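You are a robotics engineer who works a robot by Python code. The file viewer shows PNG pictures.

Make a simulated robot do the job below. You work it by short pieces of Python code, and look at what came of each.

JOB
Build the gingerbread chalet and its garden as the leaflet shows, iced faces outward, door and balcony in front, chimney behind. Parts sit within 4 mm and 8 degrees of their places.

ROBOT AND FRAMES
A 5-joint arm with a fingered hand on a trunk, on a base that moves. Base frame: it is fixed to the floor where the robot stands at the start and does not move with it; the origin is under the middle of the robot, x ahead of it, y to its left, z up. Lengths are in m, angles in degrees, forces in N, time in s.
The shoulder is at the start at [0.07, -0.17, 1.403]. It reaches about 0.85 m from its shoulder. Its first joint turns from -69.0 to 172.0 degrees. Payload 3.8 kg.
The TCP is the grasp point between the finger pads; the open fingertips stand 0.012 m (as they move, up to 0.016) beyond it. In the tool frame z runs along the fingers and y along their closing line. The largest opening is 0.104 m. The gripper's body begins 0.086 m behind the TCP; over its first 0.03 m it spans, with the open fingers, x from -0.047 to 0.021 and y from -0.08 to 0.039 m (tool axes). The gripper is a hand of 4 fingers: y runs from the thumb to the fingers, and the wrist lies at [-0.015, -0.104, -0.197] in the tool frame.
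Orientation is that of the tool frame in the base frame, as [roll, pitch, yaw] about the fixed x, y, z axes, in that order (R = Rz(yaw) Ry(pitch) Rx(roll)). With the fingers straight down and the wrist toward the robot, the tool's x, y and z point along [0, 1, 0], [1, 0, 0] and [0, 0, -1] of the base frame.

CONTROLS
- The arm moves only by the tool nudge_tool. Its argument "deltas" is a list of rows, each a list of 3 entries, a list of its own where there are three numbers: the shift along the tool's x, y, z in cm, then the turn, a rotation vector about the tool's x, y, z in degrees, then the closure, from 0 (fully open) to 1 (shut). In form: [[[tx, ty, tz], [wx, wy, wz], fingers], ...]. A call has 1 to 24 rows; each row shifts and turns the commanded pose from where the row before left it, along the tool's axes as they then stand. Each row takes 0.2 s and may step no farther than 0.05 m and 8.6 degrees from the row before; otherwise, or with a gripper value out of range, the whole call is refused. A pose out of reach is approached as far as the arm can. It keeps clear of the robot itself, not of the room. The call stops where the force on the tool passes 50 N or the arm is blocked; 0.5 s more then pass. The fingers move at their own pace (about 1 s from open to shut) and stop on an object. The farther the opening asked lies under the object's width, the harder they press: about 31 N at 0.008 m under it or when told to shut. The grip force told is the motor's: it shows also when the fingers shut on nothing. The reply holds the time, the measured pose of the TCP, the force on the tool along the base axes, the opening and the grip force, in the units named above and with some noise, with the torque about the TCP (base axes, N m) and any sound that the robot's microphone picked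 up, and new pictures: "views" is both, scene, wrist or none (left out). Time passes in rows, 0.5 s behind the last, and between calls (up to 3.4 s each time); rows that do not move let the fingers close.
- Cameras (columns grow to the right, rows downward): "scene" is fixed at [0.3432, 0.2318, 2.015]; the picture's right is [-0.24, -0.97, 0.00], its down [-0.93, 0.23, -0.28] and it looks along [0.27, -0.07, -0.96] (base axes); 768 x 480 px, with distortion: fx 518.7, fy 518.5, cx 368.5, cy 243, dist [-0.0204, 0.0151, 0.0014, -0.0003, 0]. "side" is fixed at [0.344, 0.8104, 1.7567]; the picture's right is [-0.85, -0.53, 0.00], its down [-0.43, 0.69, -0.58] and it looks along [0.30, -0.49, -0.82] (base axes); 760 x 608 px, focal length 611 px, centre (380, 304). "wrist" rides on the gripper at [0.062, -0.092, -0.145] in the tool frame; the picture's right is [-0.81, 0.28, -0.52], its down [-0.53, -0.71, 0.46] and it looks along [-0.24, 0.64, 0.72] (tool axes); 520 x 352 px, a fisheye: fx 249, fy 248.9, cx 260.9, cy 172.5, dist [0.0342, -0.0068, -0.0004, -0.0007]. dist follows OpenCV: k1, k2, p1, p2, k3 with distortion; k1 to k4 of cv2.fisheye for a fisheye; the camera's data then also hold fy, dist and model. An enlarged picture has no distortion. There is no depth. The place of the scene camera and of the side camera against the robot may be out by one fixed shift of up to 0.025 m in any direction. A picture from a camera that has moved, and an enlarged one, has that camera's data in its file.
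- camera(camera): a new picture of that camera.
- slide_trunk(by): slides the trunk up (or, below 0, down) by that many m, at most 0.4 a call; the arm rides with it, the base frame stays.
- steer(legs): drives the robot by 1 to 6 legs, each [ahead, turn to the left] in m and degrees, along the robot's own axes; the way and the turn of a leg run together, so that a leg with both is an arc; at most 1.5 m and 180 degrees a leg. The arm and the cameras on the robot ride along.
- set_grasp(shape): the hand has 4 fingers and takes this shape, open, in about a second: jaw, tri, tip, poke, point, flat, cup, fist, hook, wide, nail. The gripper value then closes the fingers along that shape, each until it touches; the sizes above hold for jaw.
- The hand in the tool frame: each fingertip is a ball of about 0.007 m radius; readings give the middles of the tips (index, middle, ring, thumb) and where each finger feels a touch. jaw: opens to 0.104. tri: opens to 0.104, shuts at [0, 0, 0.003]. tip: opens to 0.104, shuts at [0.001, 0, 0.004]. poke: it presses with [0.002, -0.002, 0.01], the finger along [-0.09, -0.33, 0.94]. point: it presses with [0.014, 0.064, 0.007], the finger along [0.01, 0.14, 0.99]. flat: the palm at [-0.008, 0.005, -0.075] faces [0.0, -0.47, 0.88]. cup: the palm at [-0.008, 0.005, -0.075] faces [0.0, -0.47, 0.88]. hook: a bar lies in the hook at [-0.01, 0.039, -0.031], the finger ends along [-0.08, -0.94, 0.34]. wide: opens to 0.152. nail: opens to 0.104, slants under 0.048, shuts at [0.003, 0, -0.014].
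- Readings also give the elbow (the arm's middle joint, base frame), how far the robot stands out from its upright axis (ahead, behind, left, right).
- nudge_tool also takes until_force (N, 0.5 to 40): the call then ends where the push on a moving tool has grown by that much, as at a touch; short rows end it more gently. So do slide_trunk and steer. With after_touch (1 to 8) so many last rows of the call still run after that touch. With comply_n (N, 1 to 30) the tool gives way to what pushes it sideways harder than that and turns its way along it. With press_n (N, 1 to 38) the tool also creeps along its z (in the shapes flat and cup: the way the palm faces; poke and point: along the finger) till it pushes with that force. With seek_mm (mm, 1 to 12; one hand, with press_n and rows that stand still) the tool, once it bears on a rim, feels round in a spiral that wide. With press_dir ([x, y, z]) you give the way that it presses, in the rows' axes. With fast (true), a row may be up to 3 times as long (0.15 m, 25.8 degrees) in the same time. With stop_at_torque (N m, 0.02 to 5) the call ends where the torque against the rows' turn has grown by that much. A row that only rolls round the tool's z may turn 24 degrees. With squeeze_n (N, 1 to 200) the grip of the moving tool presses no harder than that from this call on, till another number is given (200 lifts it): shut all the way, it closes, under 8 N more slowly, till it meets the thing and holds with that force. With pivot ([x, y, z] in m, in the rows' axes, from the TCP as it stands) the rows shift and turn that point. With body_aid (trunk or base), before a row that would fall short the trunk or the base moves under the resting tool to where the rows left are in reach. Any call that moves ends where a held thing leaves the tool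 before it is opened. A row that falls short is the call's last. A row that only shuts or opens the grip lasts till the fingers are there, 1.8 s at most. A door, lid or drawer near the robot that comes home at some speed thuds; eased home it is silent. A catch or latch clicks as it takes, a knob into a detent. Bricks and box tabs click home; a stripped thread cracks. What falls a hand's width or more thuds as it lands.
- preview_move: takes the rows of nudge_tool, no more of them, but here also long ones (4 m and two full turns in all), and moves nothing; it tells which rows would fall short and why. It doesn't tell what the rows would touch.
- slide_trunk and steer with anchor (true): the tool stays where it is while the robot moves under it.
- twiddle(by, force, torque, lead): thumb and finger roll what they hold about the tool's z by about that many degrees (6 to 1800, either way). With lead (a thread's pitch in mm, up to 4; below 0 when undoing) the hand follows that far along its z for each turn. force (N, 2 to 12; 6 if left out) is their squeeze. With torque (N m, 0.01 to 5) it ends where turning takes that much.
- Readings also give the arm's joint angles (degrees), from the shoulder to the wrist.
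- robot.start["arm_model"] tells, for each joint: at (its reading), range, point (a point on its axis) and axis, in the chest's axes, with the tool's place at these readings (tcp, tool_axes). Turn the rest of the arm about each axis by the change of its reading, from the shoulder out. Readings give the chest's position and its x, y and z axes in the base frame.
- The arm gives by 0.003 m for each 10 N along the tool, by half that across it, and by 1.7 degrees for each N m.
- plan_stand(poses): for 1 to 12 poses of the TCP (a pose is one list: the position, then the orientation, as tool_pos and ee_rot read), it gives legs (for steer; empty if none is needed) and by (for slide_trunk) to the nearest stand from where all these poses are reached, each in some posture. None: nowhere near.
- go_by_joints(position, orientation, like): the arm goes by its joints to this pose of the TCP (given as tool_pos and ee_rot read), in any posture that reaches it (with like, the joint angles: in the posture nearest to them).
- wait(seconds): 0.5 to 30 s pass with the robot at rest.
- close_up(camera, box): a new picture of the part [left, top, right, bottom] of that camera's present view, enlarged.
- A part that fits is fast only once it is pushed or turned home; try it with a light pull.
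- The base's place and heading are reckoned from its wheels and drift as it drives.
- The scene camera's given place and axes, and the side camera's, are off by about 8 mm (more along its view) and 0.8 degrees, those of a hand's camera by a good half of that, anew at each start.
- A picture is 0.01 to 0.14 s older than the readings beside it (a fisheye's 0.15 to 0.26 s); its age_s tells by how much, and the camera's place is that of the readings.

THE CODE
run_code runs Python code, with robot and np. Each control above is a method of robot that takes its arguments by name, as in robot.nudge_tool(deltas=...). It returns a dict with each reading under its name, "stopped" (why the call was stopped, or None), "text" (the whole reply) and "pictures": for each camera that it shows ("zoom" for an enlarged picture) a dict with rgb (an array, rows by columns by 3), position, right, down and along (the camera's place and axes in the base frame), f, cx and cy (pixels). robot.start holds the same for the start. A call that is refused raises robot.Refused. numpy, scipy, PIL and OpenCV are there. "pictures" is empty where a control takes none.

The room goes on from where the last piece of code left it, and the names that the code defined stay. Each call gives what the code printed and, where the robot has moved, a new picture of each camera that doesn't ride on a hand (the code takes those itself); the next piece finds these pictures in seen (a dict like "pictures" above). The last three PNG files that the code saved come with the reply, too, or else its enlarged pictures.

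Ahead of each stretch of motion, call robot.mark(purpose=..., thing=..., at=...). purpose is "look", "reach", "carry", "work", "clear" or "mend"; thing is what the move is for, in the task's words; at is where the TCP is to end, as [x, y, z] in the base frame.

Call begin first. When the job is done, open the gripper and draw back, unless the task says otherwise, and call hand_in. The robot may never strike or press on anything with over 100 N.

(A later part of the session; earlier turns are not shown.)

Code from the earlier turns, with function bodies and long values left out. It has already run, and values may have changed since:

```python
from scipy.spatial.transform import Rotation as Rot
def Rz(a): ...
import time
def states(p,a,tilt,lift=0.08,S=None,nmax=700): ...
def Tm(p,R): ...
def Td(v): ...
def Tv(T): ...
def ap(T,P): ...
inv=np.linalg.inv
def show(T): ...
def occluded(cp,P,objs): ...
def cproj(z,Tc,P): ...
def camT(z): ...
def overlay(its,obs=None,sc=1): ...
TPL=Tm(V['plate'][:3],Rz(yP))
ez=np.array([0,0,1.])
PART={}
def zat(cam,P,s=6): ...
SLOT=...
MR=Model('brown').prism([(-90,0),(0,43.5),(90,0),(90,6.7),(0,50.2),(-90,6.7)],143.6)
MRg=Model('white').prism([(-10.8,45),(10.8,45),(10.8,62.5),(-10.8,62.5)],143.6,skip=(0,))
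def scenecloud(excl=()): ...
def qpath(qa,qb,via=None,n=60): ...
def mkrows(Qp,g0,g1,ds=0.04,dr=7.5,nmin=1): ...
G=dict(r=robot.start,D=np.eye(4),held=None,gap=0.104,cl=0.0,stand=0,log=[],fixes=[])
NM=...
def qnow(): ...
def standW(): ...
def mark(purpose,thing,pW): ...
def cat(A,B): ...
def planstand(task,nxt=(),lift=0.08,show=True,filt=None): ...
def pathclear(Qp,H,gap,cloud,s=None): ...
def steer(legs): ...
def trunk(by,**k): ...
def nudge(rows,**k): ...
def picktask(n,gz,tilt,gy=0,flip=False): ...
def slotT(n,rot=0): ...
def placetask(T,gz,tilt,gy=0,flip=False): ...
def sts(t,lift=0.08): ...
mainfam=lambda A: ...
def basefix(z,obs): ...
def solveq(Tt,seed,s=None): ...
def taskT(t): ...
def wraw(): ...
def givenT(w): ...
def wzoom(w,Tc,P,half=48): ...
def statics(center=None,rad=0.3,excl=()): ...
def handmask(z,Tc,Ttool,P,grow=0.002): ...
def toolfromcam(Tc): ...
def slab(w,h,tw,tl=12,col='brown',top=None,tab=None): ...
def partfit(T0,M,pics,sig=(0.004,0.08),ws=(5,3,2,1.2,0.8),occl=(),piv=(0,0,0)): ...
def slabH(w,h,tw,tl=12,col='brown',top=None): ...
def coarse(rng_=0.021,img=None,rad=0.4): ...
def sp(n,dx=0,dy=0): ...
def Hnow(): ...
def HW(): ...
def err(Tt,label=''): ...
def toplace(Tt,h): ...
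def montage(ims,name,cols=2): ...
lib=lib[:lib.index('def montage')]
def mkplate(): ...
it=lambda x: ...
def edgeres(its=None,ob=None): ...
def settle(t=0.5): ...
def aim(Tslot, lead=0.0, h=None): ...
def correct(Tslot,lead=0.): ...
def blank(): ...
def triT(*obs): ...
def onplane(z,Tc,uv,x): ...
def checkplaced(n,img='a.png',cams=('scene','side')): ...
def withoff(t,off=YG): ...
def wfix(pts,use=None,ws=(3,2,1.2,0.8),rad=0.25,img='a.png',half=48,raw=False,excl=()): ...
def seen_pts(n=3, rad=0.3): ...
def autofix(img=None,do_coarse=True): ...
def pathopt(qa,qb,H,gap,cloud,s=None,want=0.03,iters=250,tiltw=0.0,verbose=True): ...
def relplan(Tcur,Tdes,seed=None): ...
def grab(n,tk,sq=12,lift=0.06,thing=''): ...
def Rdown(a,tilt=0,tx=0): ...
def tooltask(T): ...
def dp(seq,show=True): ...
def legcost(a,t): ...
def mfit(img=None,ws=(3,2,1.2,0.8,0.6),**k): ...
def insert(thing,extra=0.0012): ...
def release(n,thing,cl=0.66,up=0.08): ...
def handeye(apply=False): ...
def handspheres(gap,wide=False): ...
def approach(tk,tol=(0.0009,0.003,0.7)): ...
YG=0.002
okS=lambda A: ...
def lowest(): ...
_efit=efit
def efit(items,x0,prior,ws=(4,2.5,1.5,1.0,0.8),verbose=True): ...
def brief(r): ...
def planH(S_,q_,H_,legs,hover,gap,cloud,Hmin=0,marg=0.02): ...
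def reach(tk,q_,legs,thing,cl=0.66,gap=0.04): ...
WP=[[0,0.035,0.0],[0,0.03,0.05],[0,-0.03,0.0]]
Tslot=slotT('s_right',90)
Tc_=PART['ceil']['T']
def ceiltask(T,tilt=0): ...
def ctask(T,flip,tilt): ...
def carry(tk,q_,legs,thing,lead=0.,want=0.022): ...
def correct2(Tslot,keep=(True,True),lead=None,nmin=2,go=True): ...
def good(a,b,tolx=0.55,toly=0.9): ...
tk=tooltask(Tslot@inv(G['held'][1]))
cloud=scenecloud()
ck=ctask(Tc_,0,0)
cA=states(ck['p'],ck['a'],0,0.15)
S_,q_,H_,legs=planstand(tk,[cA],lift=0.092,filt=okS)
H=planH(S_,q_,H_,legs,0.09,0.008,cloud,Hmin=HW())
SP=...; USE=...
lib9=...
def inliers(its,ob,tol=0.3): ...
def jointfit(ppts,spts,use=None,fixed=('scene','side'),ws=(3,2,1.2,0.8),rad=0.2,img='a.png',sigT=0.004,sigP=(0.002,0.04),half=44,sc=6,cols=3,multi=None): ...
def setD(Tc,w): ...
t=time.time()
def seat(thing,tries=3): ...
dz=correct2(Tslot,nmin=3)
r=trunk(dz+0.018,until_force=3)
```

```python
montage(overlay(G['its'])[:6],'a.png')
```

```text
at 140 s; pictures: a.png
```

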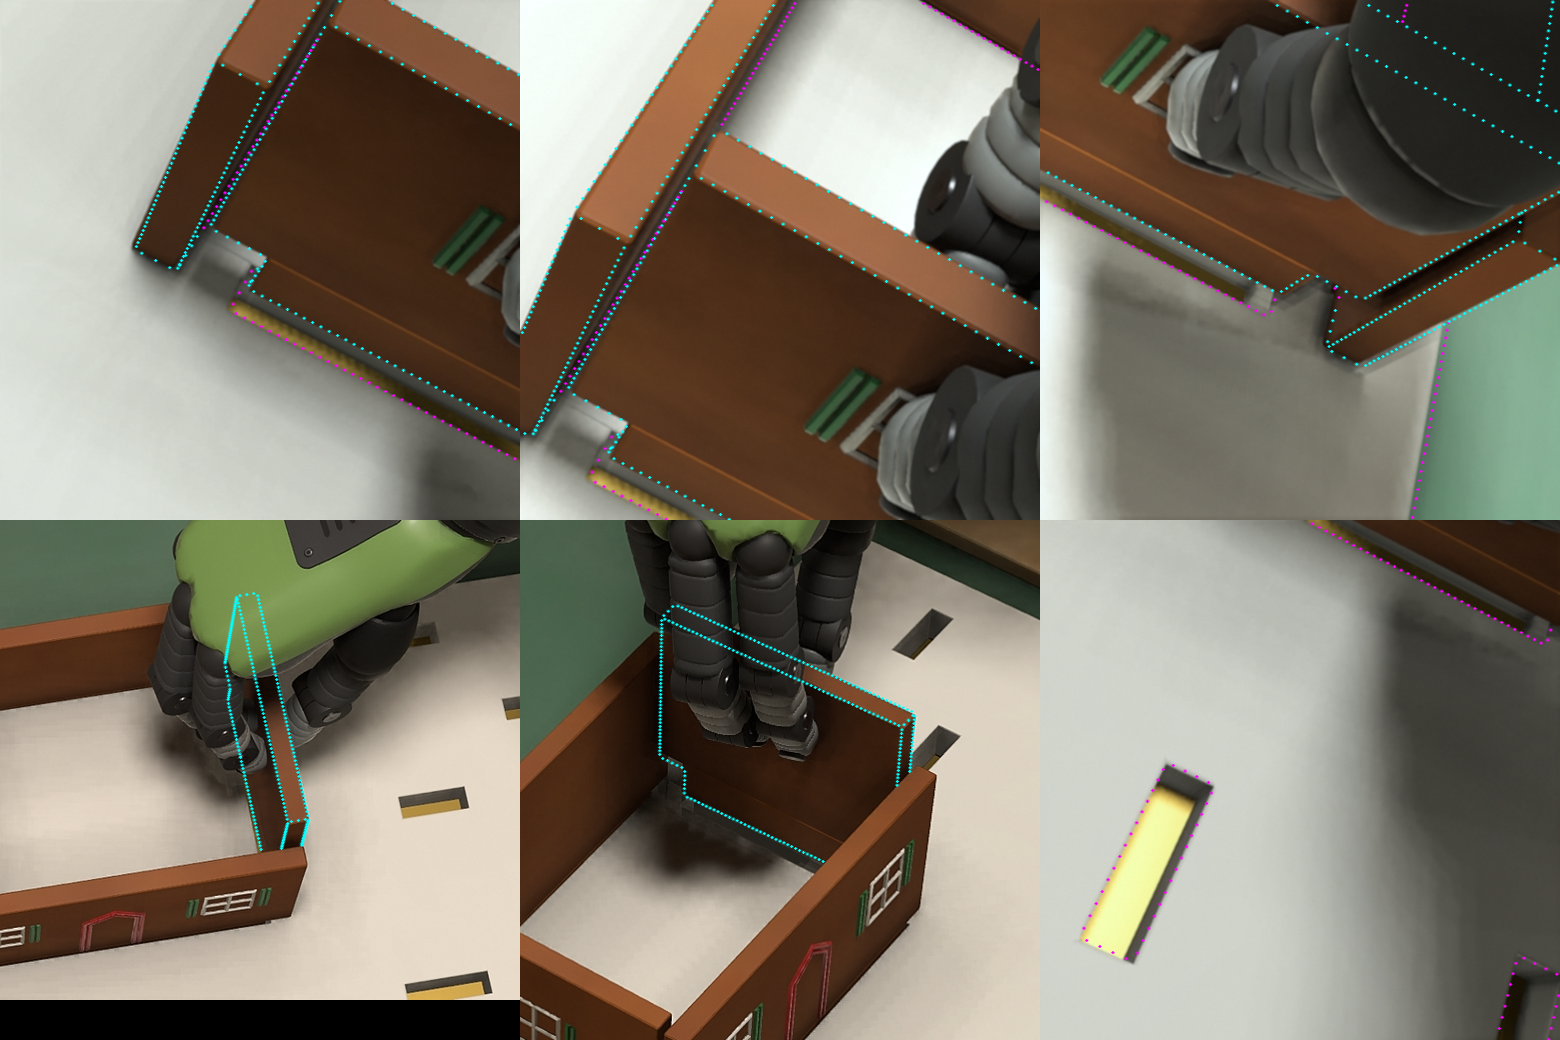

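```python
lib=lib.replace("~ishand(co)&np.where(crease","~(ishand(co)&near[:,None])&np.where(crease").replace("    good=iscol(ci,M.col)","    near=handmask(z,Tc,G['mask'],P,0.007) if G.get('mask') is not None else np.ones(len(P),bool)\n    good=iscol(ci,M.col)")
_e=efit; exec(lib[lib.index('def findedges'):lib.index('def efit')]); 
def plate_pts(n=3):
    w=wraw(); Tc=G['D']@camT(w); Tt=toolfromcam(Tc); used=[p['goal'][:3,3] for p in PART.values() if p['where']=='placed']
    C=np.array([sp(k) for k in SLOT if all(np.linalg.norm(sp(k)-u)>0.01 for u in used)]+[ap(TPL,[a,b,0]) for a in(-0.1,0.1) for b in(-0.15,0.15)])
    uv=cproj(w,Tc,C); d=np.linalg.norm(C-Tc[:3,3],axis=1); hd=[(G['held'][0],Tt@G['held'][1])] if G['held'] else []
    ok=(uv[:,0]>30)&(uv[:,0]<420)&(uv[:,1]>25)&(uv[:,1]<335)&~handmask(w,Tc,Tt,C,0.004)&~occluded(Tc[:3,3],C,hd+[(M,T) for k,M,T in statics(Tt[:3,3],0.25) if k!='plate']); o=[]
    for i in np.argsort(d):
        if ok[i] and all(np.linalg.norm(uv[i]-uv[j])>60 for j in o): o.append(i)
    return list(C[o[:n]])
def mfit(img=None,ws=(3,2,1.2,0.8,0.6),**k):
    jointfit(WP,SP+plate_pts(3),use=USE,ws=ws,img=img,**k)
    if img is None: blank()
    return err(Tslot)
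SP=[]; USE=('plate',); mfit(); mfit(); montage(overlay(G['its'])[:8],'a.png')
```

```text
edges wrH:253 0.07 scH:63 0.05 siH:113 0.20 wr:337 0.04
  inl 0.73 dtool [-0.3  0.1 -0.5] dgrip [-0.3 -0.4  0.5] [-0.2  0.   0.2] sd [0.05 0.09 0.09] [0.11 0.08 0.12]
  in tool p [-6.1 -2.8 45.4] mm rpy [173.29  -2.63  91.81]
  ERR  p [ 0.7 -0.4 18.6] mm rpy [0.33 0.03 0.34] | tab ends [ 0.46 34.69  6.79] [  0.88 -35.3    6.38]
  edges wrH:171 0.09 scH:63 0.10 siH:107 0.12 wr:331 0.03
  inl 0.69 dtool [-0. -0.  0.] dgrip [ 0.1  0.1 -0.1] [ 0.4 -0.   0.1] sd [0.05 0.15 0.09] [0.15 0.08 0.12]
  in tool p [-6.  -2.8 45.6] mm rpy [173.67  -2.62  91.69]
  ERR  p [ 0.7 -0.2 18.5] mm rpy [0.68 0.03 0.46] | tab ends [ 0.43 34.9   6.91] [  0.99 -35.09   6.07]
at 140 s; pictures: z.png, a.png
```

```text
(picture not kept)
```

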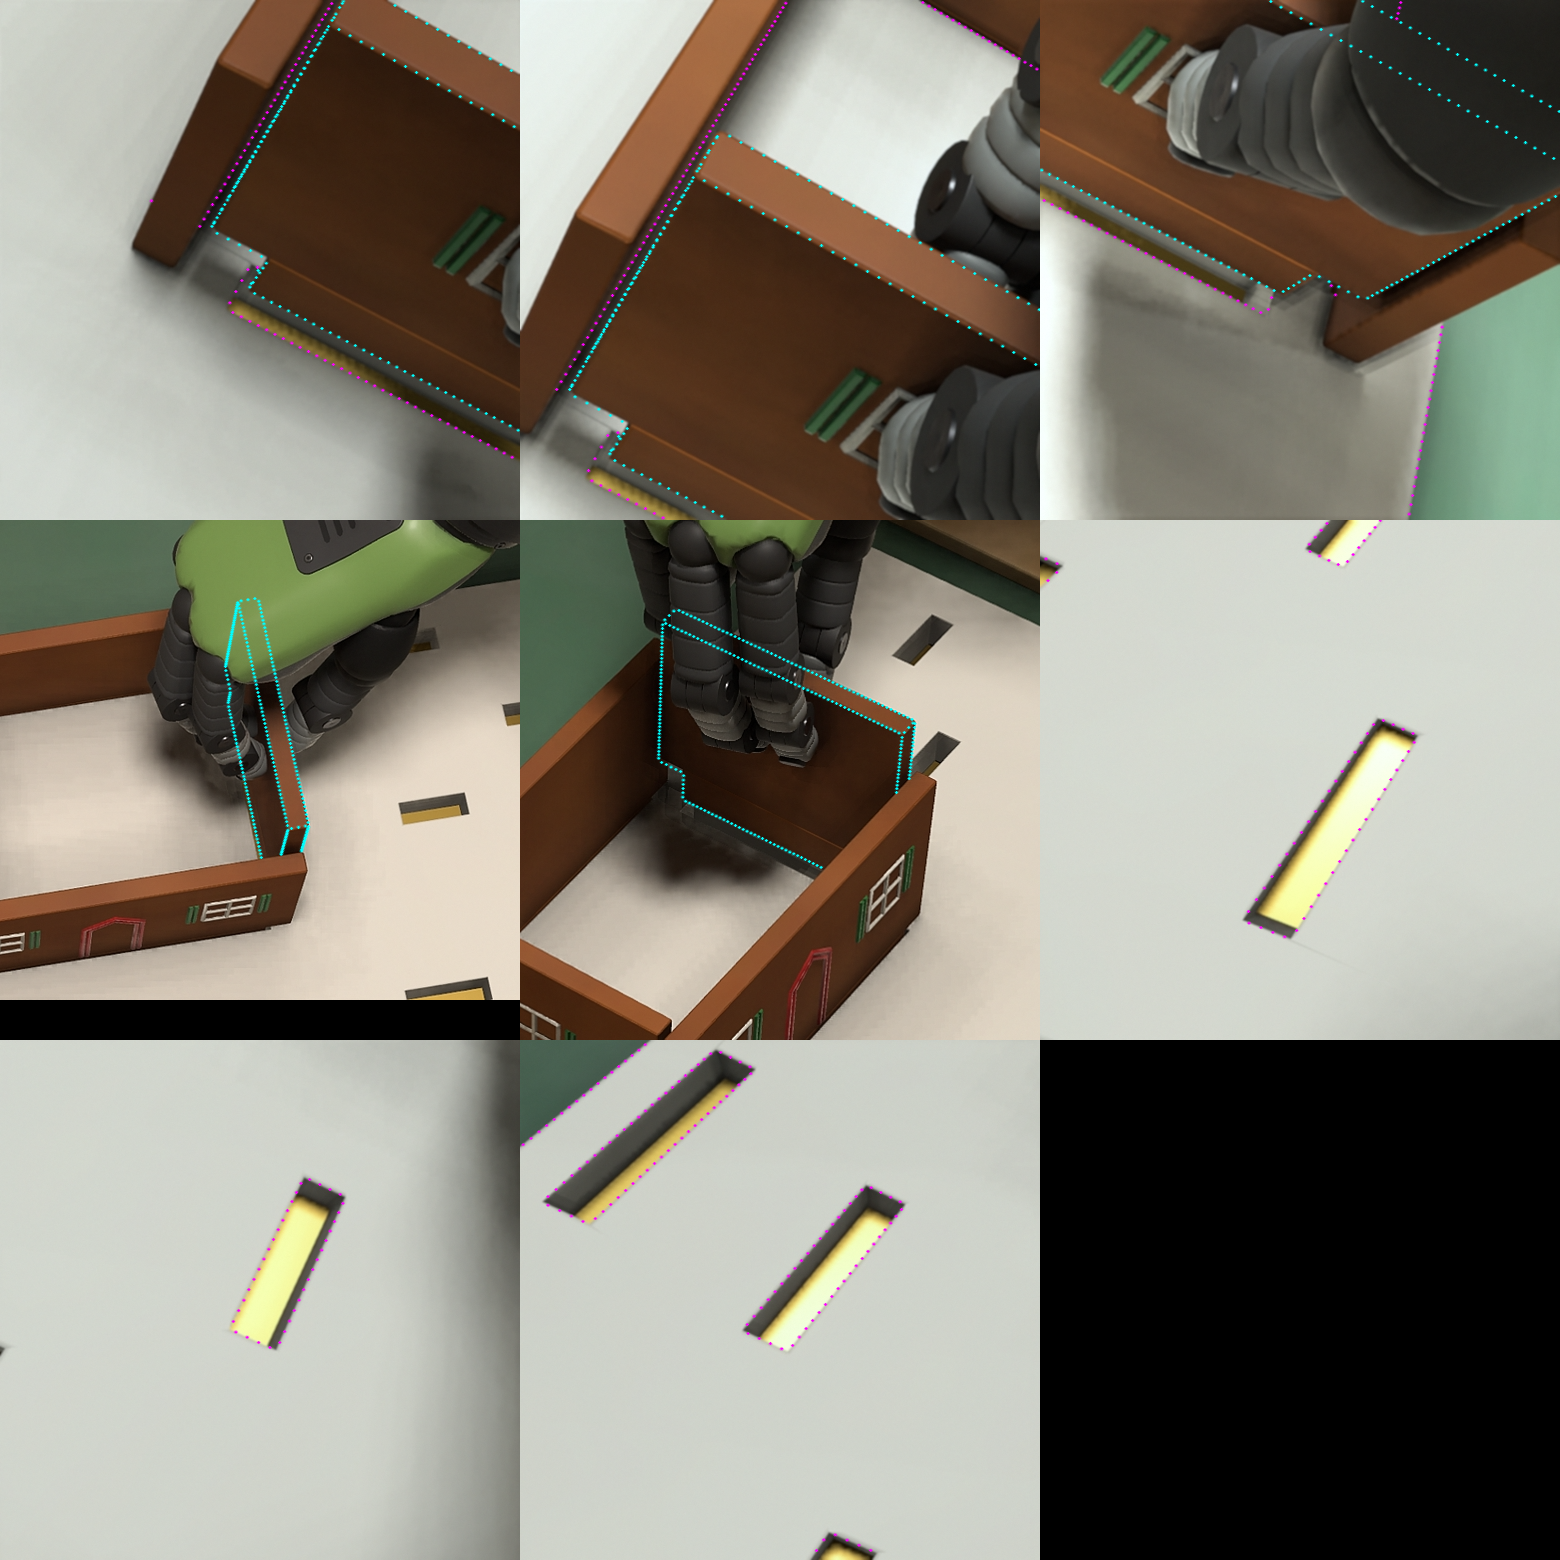

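```python
correct2(Tslot); settle(); ok=seat('side wall',2); print(ok)
```

```text
t 140.8  F [-0.7, 0.4, 0.1] gap 0.0001 grip 11.6 q [-51.5  72.4  51.9  43.5  77.1] H 1.406 [4.1, 2.3, None, -4.9] 
 t 141.3  F [0.32, 0.18, -0.39] gap 0.0001 grip 11.7 q [-51.5  72.3  51.9  43.4  77.1] H 1.406 [3.8, 2.0, None, -4.5] 
  edges wrH:256 0.07 scH:58 0.26 siH:104 0.17 wr:356 0.04
  inl 0.62 dtool [ 0.5  0.  -0.8] dgrip [-0.4 -0.6  0.1] [-0.7 -0.  -2.9] sd [0.06 0.09 0.1 ] [0.12 0.09 0.11]
  in tool p [-6.5 -3.2 45.4] mm rpy [172.8   -2.26  94.54]
  ERR  p [-0.4 -0.6 16.8] mm rpy [-0.15  0.01 -2.91] | tab ends [ 1.38 34.36  4.67] [ -2.18 -35.55   4.85]
 t 142.0  F [0.1, 0.0, -0.6] gap 0.0001 grip 11.9 q [-52.1  73.4  51.2  46.   76.2] H 1.406 [3.8, 3.2, None, -3.4] 
 t 142.5  F [0.06, -0.09, -0.37] gap 0.0001 grip 11.7 q [-52.1  73.4  51.2  46.   76.2] H 1.406 [4.2, 2.2, None, -3.7] 
  edges wrH:249 0.09 scH:60 0.10 siH:117 0.17 wr:360 0.04
  inl 0.67 dtool [ 0.4 -1.2  0.6] dgrip [ 0.3  0.7 -0.2] [ 0.3 -0.1  0.6] sd [0.05 0.1  0.08] [0.13 0.08 0.12]
  in tool p [-5.9 -2.9 45.6] mm rpy [173.11  -2.23  93.95]
  ERR  p [ 0.4  1.  23.6] mm rpy [ 0.51 -0.12  0.23] | tab ends [ 0.28 36.13 11.93] [  0.56 -33.87  11.31]
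 t 143.2  F [0.2, -1.2, 0.0] gap 0.0001 grip 12.0 q [-52.1  73.4  50.9  46.2  76.2] H 1.406 [3.7, 2.8, None, -3.6] 
 t 143.7  F [0.3, -0.21, -0.18] gap 0.0001 grip 11.9 q [-52.1  73.4  50.9  46.2  76.2] H 1.406 [3.6, 3.0, None, -3.5] 
  edges wrH:242 0.07 scH:68 0.11 siH:127 0.18 wr:362 0.03
  inl 0.68 dtool [-1.3  2.   0. ] dgrip [ 0.  -0.6  0. ] [-0.2 -0.   0.4] sd [0.05 0.09 0.08] [0.12 0.08 0.12]
  in tool p [-6.5 -2.9 45.6] mm rpy [172.91  -2.26  93.56]
  ERR  p [ 0.2 -1.1 24.4] mm rpy [ 0.18 -0.14  0.57] | tab ends [-0.15 33.92 12.48] [  0.55 -36.08  12.26]
False
at 144 s; pictures: scene, side, z.png
```

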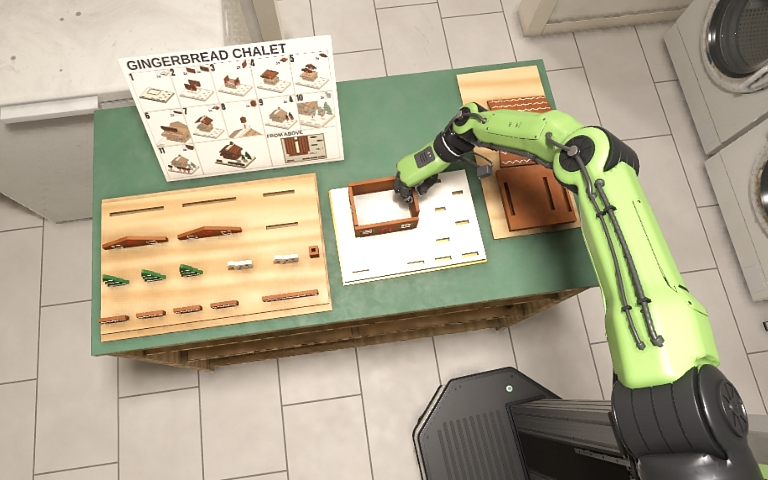

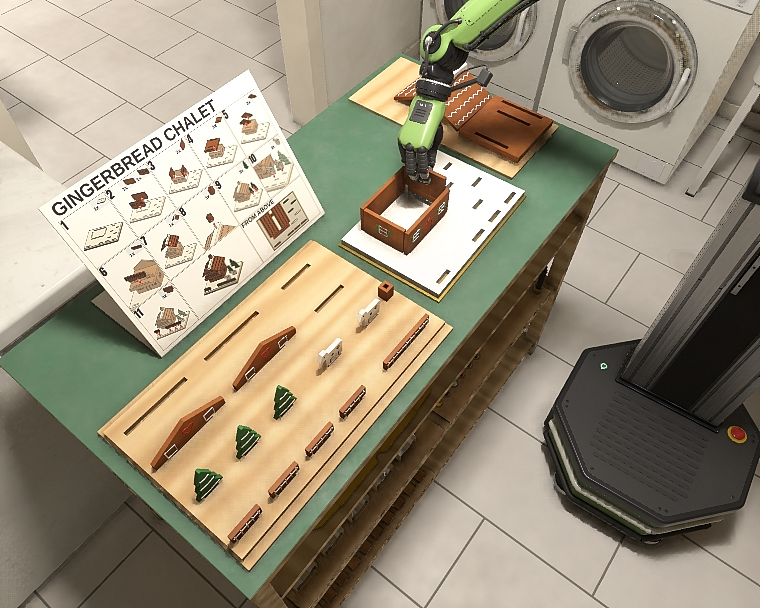

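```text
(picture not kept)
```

```python
d=insert('side wall'); mfit(multi=False)
```

```text
t 145.3 STOP the force on the tool changed by as much as was asked; the commanded pose is now the measured one F [-0.1, 0.4, 2.8] gap 0.0015 grip 11.6 q [-52.1  73.5  51.   46.2  76.3] H 1.394 [3.5, 3.1, None, -5.7] 
  sank 12.0 of 24.4 mm
  edges wrH:170 0.12 scH:90 0.21 siH:75 0.18 wr:348 0.04
  inl 0.53 dtool [ 1.1 -0.6  1.6] dgrip [ 2.4  0.6 -0.5] [ 0.7 -2.8  2.6] sd [0.07 0.29 0.15] [0.32 0.08 0.18]
  in tool p [-6.2 -0.4 46.2] mm rpy [173.66   0.23  90.68]
  ERR  p [ 2.9 -0.7 14.1] mm rpy [ 0.66 -3.    3.17] | tab ends [ 1.52 34.4   2.48] [  5.44 -35.49   1.67]
at 145 s; pictures: scene, side, z.png
```

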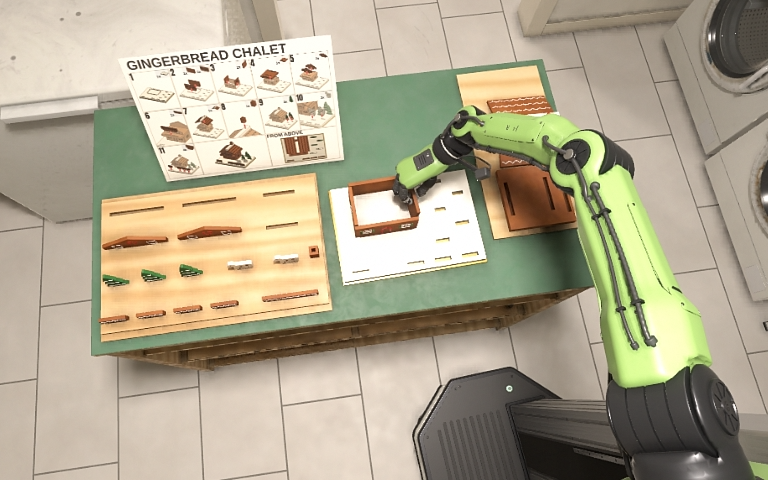

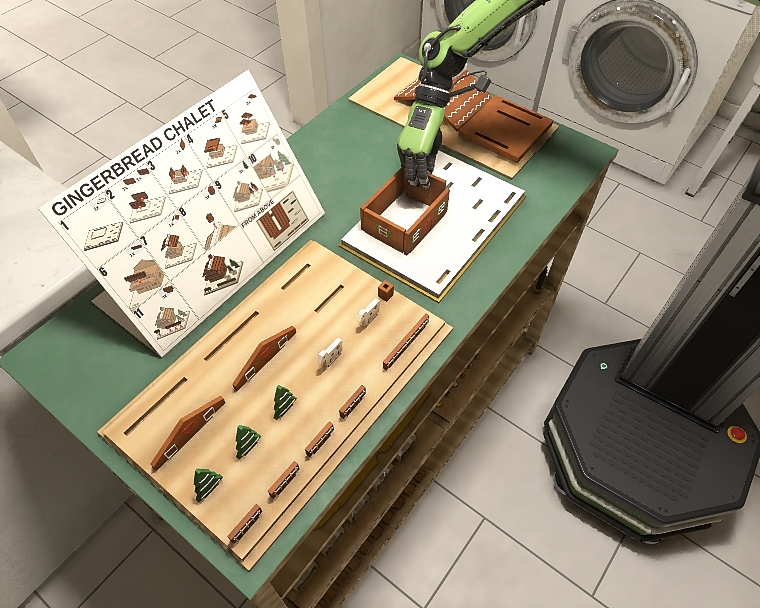

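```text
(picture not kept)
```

```python
settle(); print(G['r']['fingertips']); mfit(multi=True); montage(overlay(G['its'])[:6],'a.png')
```

```text
t 145.9  F [-0.09, 0.2, 0.24] gap 0.0015 grip 12.4 q [-52.1  73.4  50.9  46.2  76.3] H 1.394 [2.1, 3.3, None, -5.0] 
[[0.0085, 0.0078, 0.0037], [-0.0084, 0.0064, 0.004], [-0.0248, -0.0038, -0.0663], [-0.0009, -0.0104, 0.0042]]
  edges wrH:171 0.09 scH:97 0.08 siH:86 0.10 wr:305 0.05
  inl 0.61 dtool [-1.3  0.9 -2.1] dgrip [-0.5 -1.5  1.1] [-0.8 -0.3  0.1] sd [0.07 0.21 0.14] [0.25 0.08 0.16]
  in tool p [-7.5 -0.9 45. ] mm rpy [172.87   0.47  90.53]
  ERR  p [ 2.2 -1.6 13.5] mm rpy [-0.02 -3.24  3.25] | tab ends [ 0.91 33.35  1.53] [  4.87 -36.54   1.55]
at 146 s; pictures: scene, side, z.png, a.png
```

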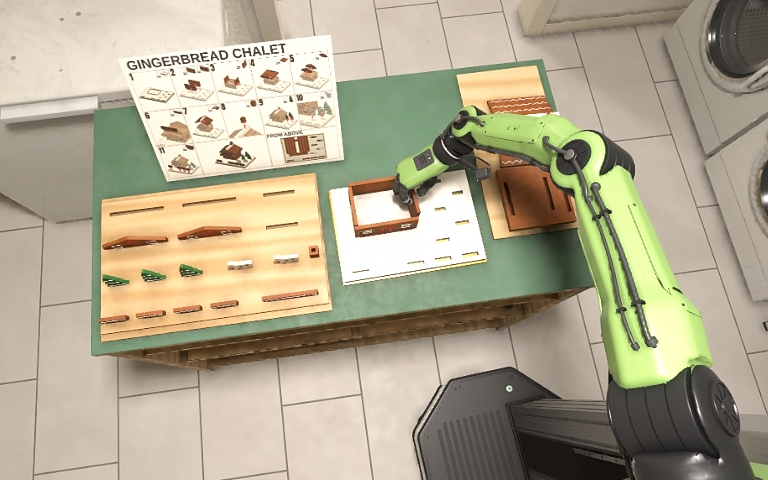

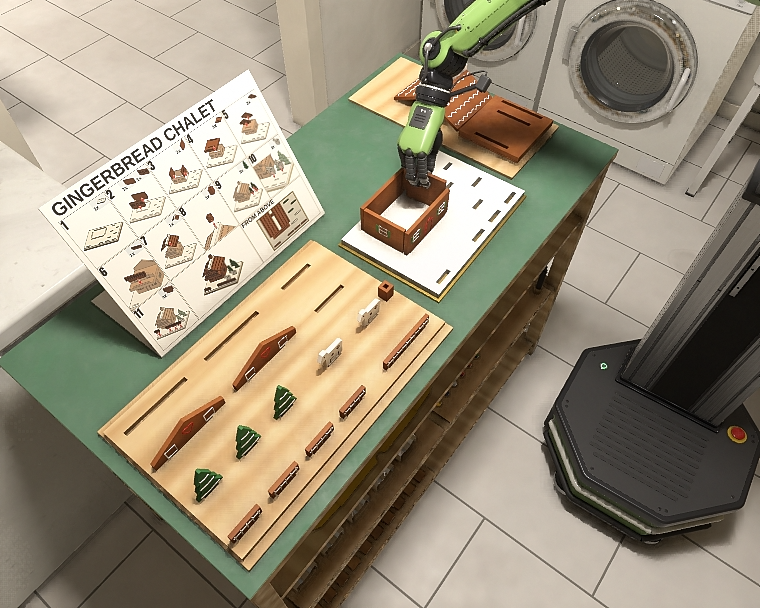

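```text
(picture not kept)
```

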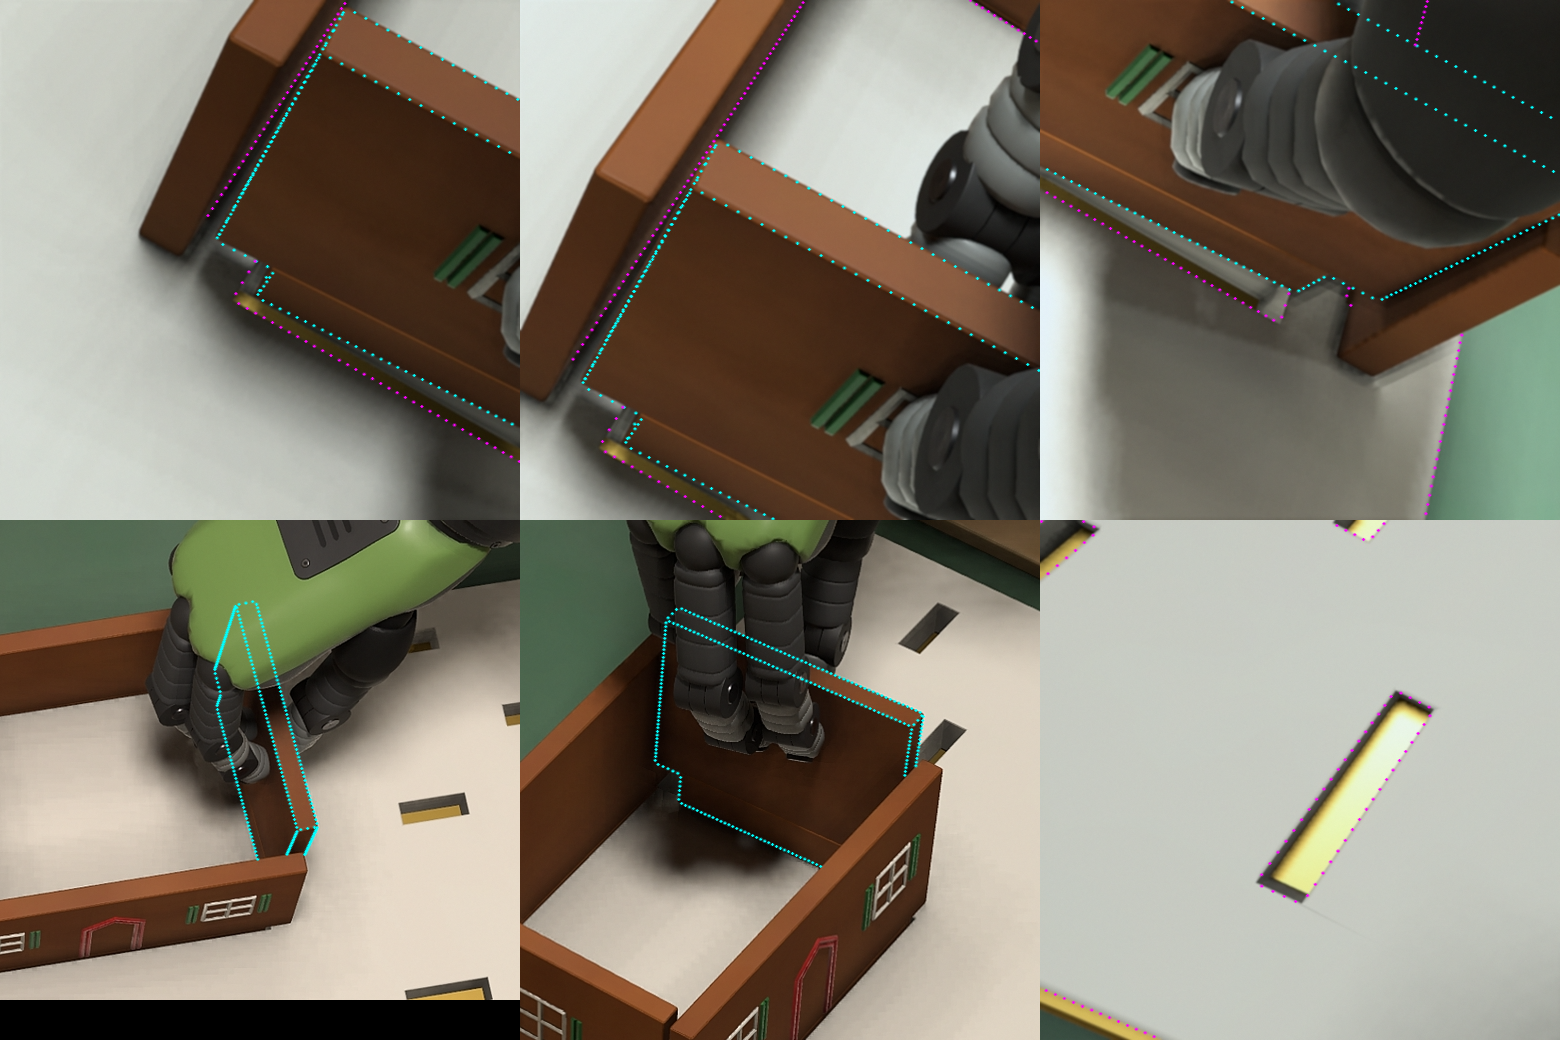

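```python
def good(a,b,tolx=0.5,toly=0.7):
    lead,trail=(a,b) if a[2]<b[2] else (b,a); y=(a[1]+b[1])/2
    return abs(lead[0])<tolx and abs(trail[0])<tolx+min(0.7,0.25*abs(a[2]-b[2])) and abs(y)<toly
def fix(lead=None,hmin=0.003):
    E=inv(Tslot)@G['Tp']; dz=correct2(Tslot,lead=lead,go=False); M=G['held'][0]
    drop=abs(np.sin(np.radians(lead)) if lead is not None else np.clip(E[2,1],-0.03,0.03))*M.tw/2000
    low=-dz-M.tl/1000-drop
    if low<hmin or lowest()<0.002:
        up=max(hmin+0.001-low,0.003-lowest()); trunk(up); G['Tt'][2,3]+=up; G['Tp'][2,3]+=up
    correct2(Tslot,lead=lead)
def seat(thing,tries=3,lead=None):
    for k in range(tries+1):
        E,a,b=mfit()
        if G['inl']<0.5: print('poor fit'); return False
        e=Rot.from_matrix(E[:3,:3]).as_euler('xyz',degrees=True)
        if good(a,b) and abs(e[1])<3.2:
            d=insert(thing); E,a,b=mfit(multi=False); return d>-0.002 and E[2,3]<0.002
        if k==tries: return False
        fix(lead); settle()
mark('mend','side wall',G['Tt'][:3,3]+0.004*ez)
fix(-1.8); settle(); ok=seat('side wall',2); print(ok)
```

```text
t 146.8  F [0.3, -0.4, -0.1] gap 0.0 grip 11.7 q [-52.1  73.3  51.1  46.   76.2] H 1.412 [3.2, 3.3, None, -4.7] 
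 t 147.6  F [0.1, -0.5, -0.4] gap 0.0 grip 12.2 q [-54.   73.9  55.8  37.6  78.2] H 1.412 [2.8, 2.9, None, -5.4] 
 t 148.1  F [0.3, 0.32, -0.43] gap 0.0008 grip 11.9 q [-53.9  73.8  55.8  37.7  78.1] H 1.412 [3.1, 2.6, None, -5.0] 
  edges wrH:271 0.08 scH:64 0.19 siH:102 0.10 wr:353 0.07
  inl 0.78 dtool [ 0.9 -1.6  1. ] dgrip [-0.2  0.6 -0.3] [-0.3  0.5  0.2] sd [0.05 0.1  0.09] [0.11 0.1  0.11]
  in tool p [-6.9 -1.2 45.4] mm rpy [172.6   -0.05  90.38]
  ERR  p [-0.5  0.7 16.3] mm rpy [-2.07  0.31  0.25] | tab ends [-0.73 35.22  3.03] [ -0.42 -34.73   5.56]
 t 149.0  F [-0.6, -0.3, -0.5] gap 0.001 grip 12.5 q [-54.1  74.2  55.8  37.7  79.1] H 1.412 [3.2, 2.6, None, -5.0] 
 t 149.5  F [0.17, 0.16, -0.6] gap 0.001 grip 12.2 q [-54.   74.1  55.8  37.7  79.1] H 1.412 [4.1, 3.0, None, -5.6] 
  edges wrH:180 0.10 scH:59 0.11 siH:99 0.13 wr:325 0.04
  inl 0.65 dtool [-0.7  1.4 -1.2] dgrip [-0.4  0.1 -0.1] [ 0.8  0.8 -0.3] sd [0.05 0.18 0.1 ] [0.17 0.09 0.13]
  in tool p [-6.9 -1.6 45.5] mm rpy [173.35  -0.78  90.74]
  ERR  p [-0.1  0.9 18.2] mm rpy [-1.01  1.16 -0.45] | tab ends [-0.07 35.67  5.58] [ -0.6  -34.32   6.81]
 t 151.6 STOP the force on the tool changed by as much as was asked; the commanded pose is now the measured one F [1.2, -0.2, 0.7] gap 0.001 grip 11.9 q [-54.   74.2  55.6  37.8  79.1] H 1.394 [3.4, 3.4, None, -4.8] 
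  sank 18.0 of 18.2 mm
  edges wrH:100 0.11 scH:30 0.18 siH:58 0.06 wr:289 0.03
  inl 0.69 dtool [ 1.4 -0.6 -0.5] dgrip [0.3 1.1 0.7] [ 0.7 -0.8  0.1] sd [0.22 0.31 0.19] [0.32 0.2  0.25]
  in tool p [-5.8 -1.2 44.9] mm rpy [174.02   0.01  90.51]
  ERR  p [0.4 1.4 0. ] mm rpy [-0.38  0.48 -0.3 ] | tab ends [  0.46  36.28 -12.2 ] [  0.1  -33.72 -11.74]
True
at 152 s; pictures: scene, side, z.png
```

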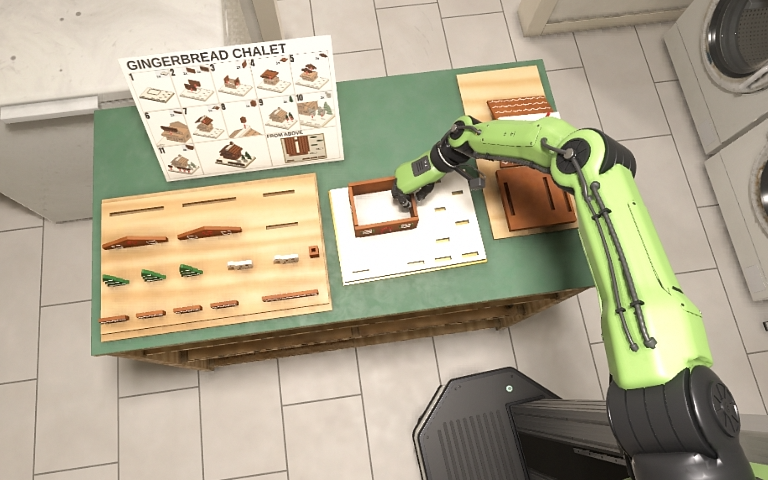

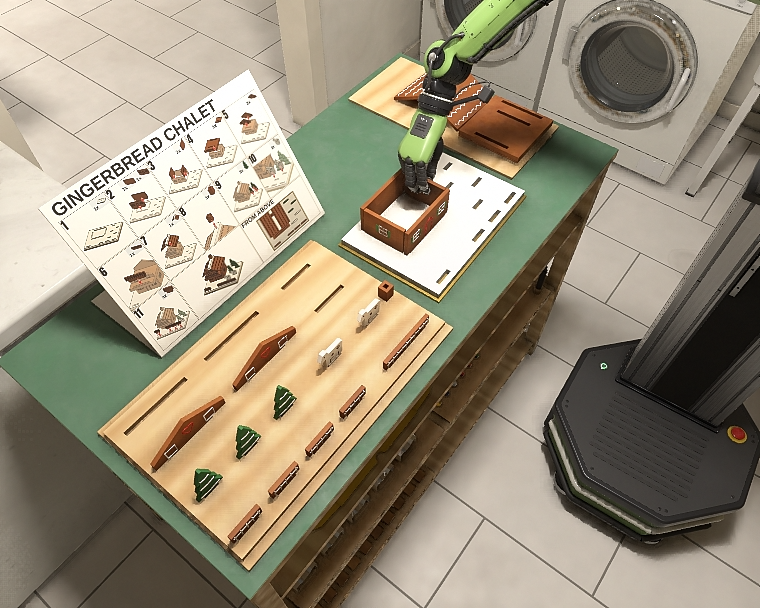

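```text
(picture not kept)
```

```python
import inspect
release('sideA','side wall')
r=trunk(0.075)
checkplaced('sideA')
print(standW(),Hnow(),qnow())
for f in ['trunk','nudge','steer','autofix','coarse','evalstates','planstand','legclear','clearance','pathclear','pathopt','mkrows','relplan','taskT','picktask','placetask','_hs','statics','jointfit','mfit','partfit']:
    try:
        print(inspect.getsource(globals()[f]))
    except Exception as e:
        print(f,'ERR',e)
```

```text
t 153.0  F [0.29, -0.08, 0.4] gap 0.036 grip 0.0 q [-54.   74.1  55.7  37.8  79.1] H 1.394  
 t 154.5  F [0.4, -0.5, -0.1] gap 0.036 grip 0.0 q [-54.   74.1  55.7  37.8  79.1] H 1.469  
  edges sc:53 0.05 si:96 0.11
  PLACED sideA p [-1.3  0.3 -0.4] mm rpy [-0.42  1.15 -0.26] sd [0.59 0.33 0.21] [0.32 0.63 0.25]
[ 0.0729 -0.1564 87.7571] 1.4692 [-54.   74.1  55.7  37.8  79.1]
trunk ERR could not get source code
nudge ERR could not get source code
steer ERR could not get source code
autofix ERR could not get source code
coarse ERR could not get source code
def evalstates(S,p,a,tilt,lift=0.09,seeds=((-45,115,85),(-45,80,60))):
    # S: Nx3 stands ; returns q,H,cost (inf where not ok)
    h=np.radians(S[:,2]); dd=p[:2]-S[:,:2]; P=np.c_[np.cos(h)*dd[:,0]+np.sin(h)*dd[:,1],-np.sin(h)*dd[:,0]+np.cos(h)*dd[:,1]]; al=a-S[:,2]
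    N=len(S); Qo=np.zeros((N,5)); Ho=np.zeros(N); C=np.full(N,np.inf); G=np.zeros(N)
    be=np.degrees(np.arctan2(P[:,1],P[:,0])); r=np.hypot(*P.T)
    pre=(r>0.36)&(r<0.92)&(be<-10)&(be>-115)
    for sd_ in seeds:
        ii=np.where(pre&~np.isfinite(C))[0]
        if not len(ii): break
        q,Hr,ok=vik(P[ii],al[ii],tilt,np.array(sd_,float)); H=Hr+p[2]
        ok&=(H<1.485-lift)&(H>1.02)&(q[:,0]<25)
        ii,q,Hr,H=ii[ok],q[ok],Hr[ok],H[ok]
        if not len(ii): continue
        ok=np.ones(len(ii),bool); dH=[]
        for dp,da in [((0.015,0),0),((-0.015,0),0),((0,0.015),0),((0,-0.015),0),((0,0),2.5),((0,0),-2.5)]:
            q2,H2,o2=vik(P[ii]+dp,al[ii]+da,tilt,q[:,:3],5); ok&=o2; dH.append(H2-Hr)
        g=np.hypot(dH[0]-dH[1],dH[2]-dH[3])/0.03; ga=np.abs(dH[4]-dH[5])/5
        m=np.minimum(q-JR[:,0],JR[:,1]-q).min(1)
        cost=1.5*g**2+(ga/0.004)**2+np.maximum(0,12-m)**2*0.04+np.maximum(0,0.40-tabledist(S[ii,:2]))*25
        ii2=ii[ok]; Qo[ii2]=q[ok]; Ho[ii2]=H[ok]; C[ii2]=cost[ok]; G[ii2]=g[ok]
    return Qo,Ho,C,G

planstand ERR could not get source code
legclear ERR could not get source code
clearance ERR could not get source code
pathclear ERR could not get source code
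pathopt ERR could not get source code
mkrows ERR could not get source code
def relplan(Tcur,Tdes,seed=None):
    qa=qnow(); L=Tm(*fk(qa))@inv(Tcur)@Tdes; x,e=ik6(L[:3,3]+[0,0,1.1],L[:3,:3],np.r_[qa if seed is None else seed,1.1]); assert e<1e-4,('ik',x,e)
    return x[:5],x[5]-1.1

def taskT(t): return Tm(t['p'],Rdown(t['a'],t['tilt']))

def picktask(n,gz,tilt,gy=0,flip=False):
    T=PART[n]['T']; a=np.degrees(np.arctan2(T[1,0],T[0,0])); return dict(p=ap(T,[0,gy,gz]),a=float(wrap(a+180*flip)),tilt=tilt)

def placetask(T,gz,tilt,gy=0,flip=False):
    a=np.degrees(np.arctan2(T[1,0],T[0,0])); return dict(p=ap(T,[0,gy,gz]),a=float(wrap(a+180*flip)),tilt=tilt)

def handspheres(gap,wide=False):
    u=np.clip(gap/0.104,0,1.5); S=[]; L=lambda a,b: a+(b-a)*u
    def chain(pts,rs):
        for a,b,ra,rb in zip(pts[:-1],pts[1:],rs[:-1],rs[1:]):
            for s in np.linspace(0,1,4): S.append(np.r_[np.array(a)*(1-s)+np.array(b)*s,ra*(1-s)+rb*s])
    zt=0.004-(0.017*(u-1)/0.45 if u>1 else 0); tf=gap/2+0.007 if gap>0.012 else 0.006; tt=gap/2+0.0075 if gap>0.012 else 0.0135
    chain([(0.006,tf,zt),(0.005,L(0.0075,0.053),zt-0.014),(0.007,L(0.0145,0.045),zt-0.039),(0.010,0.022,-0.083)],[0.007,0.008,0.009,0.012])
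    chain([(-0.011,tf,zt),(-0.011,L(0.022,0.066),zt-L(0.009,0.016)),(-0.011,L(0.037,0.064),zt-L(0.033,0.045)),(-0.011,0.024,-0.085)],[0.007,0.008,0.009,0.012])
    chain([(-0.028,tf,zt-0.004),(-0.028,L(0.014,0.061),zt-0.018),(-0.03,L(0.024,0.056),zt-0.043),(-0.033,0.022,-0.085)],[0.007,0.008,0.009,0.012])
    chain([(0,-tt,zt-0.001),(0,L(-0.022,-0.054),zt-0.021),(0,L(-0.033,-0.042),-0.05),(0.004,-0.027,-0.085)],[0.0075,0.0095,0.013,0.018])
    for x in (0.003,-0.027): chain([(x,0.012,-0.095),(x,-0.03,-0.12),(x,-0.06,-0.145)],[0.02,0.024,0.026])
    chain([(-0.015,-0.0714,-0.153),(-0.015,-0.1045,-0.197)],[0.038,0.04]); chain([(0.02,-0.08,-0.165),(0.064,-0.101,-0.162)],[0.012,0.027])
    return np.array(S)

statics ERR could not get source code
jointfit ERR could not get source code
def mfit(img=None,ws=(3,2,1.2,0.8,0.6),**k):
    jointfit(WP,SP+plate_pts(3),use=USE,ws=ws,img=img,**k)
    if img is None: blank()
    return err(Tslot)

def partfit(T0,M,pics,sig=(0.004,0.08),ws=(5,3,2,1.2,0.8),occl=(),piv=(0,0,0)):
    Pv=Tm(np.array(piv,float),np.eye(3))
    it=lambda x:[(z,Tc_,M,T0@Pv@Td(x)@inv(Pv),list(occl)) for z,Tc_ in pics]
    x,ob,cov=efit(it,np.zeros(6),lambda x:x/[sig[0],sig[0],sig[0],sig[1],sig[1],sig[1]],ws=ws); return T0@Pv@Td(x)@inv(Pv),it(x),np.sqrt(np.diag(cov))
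at 154 s; pictures: scene, side, a.png
```

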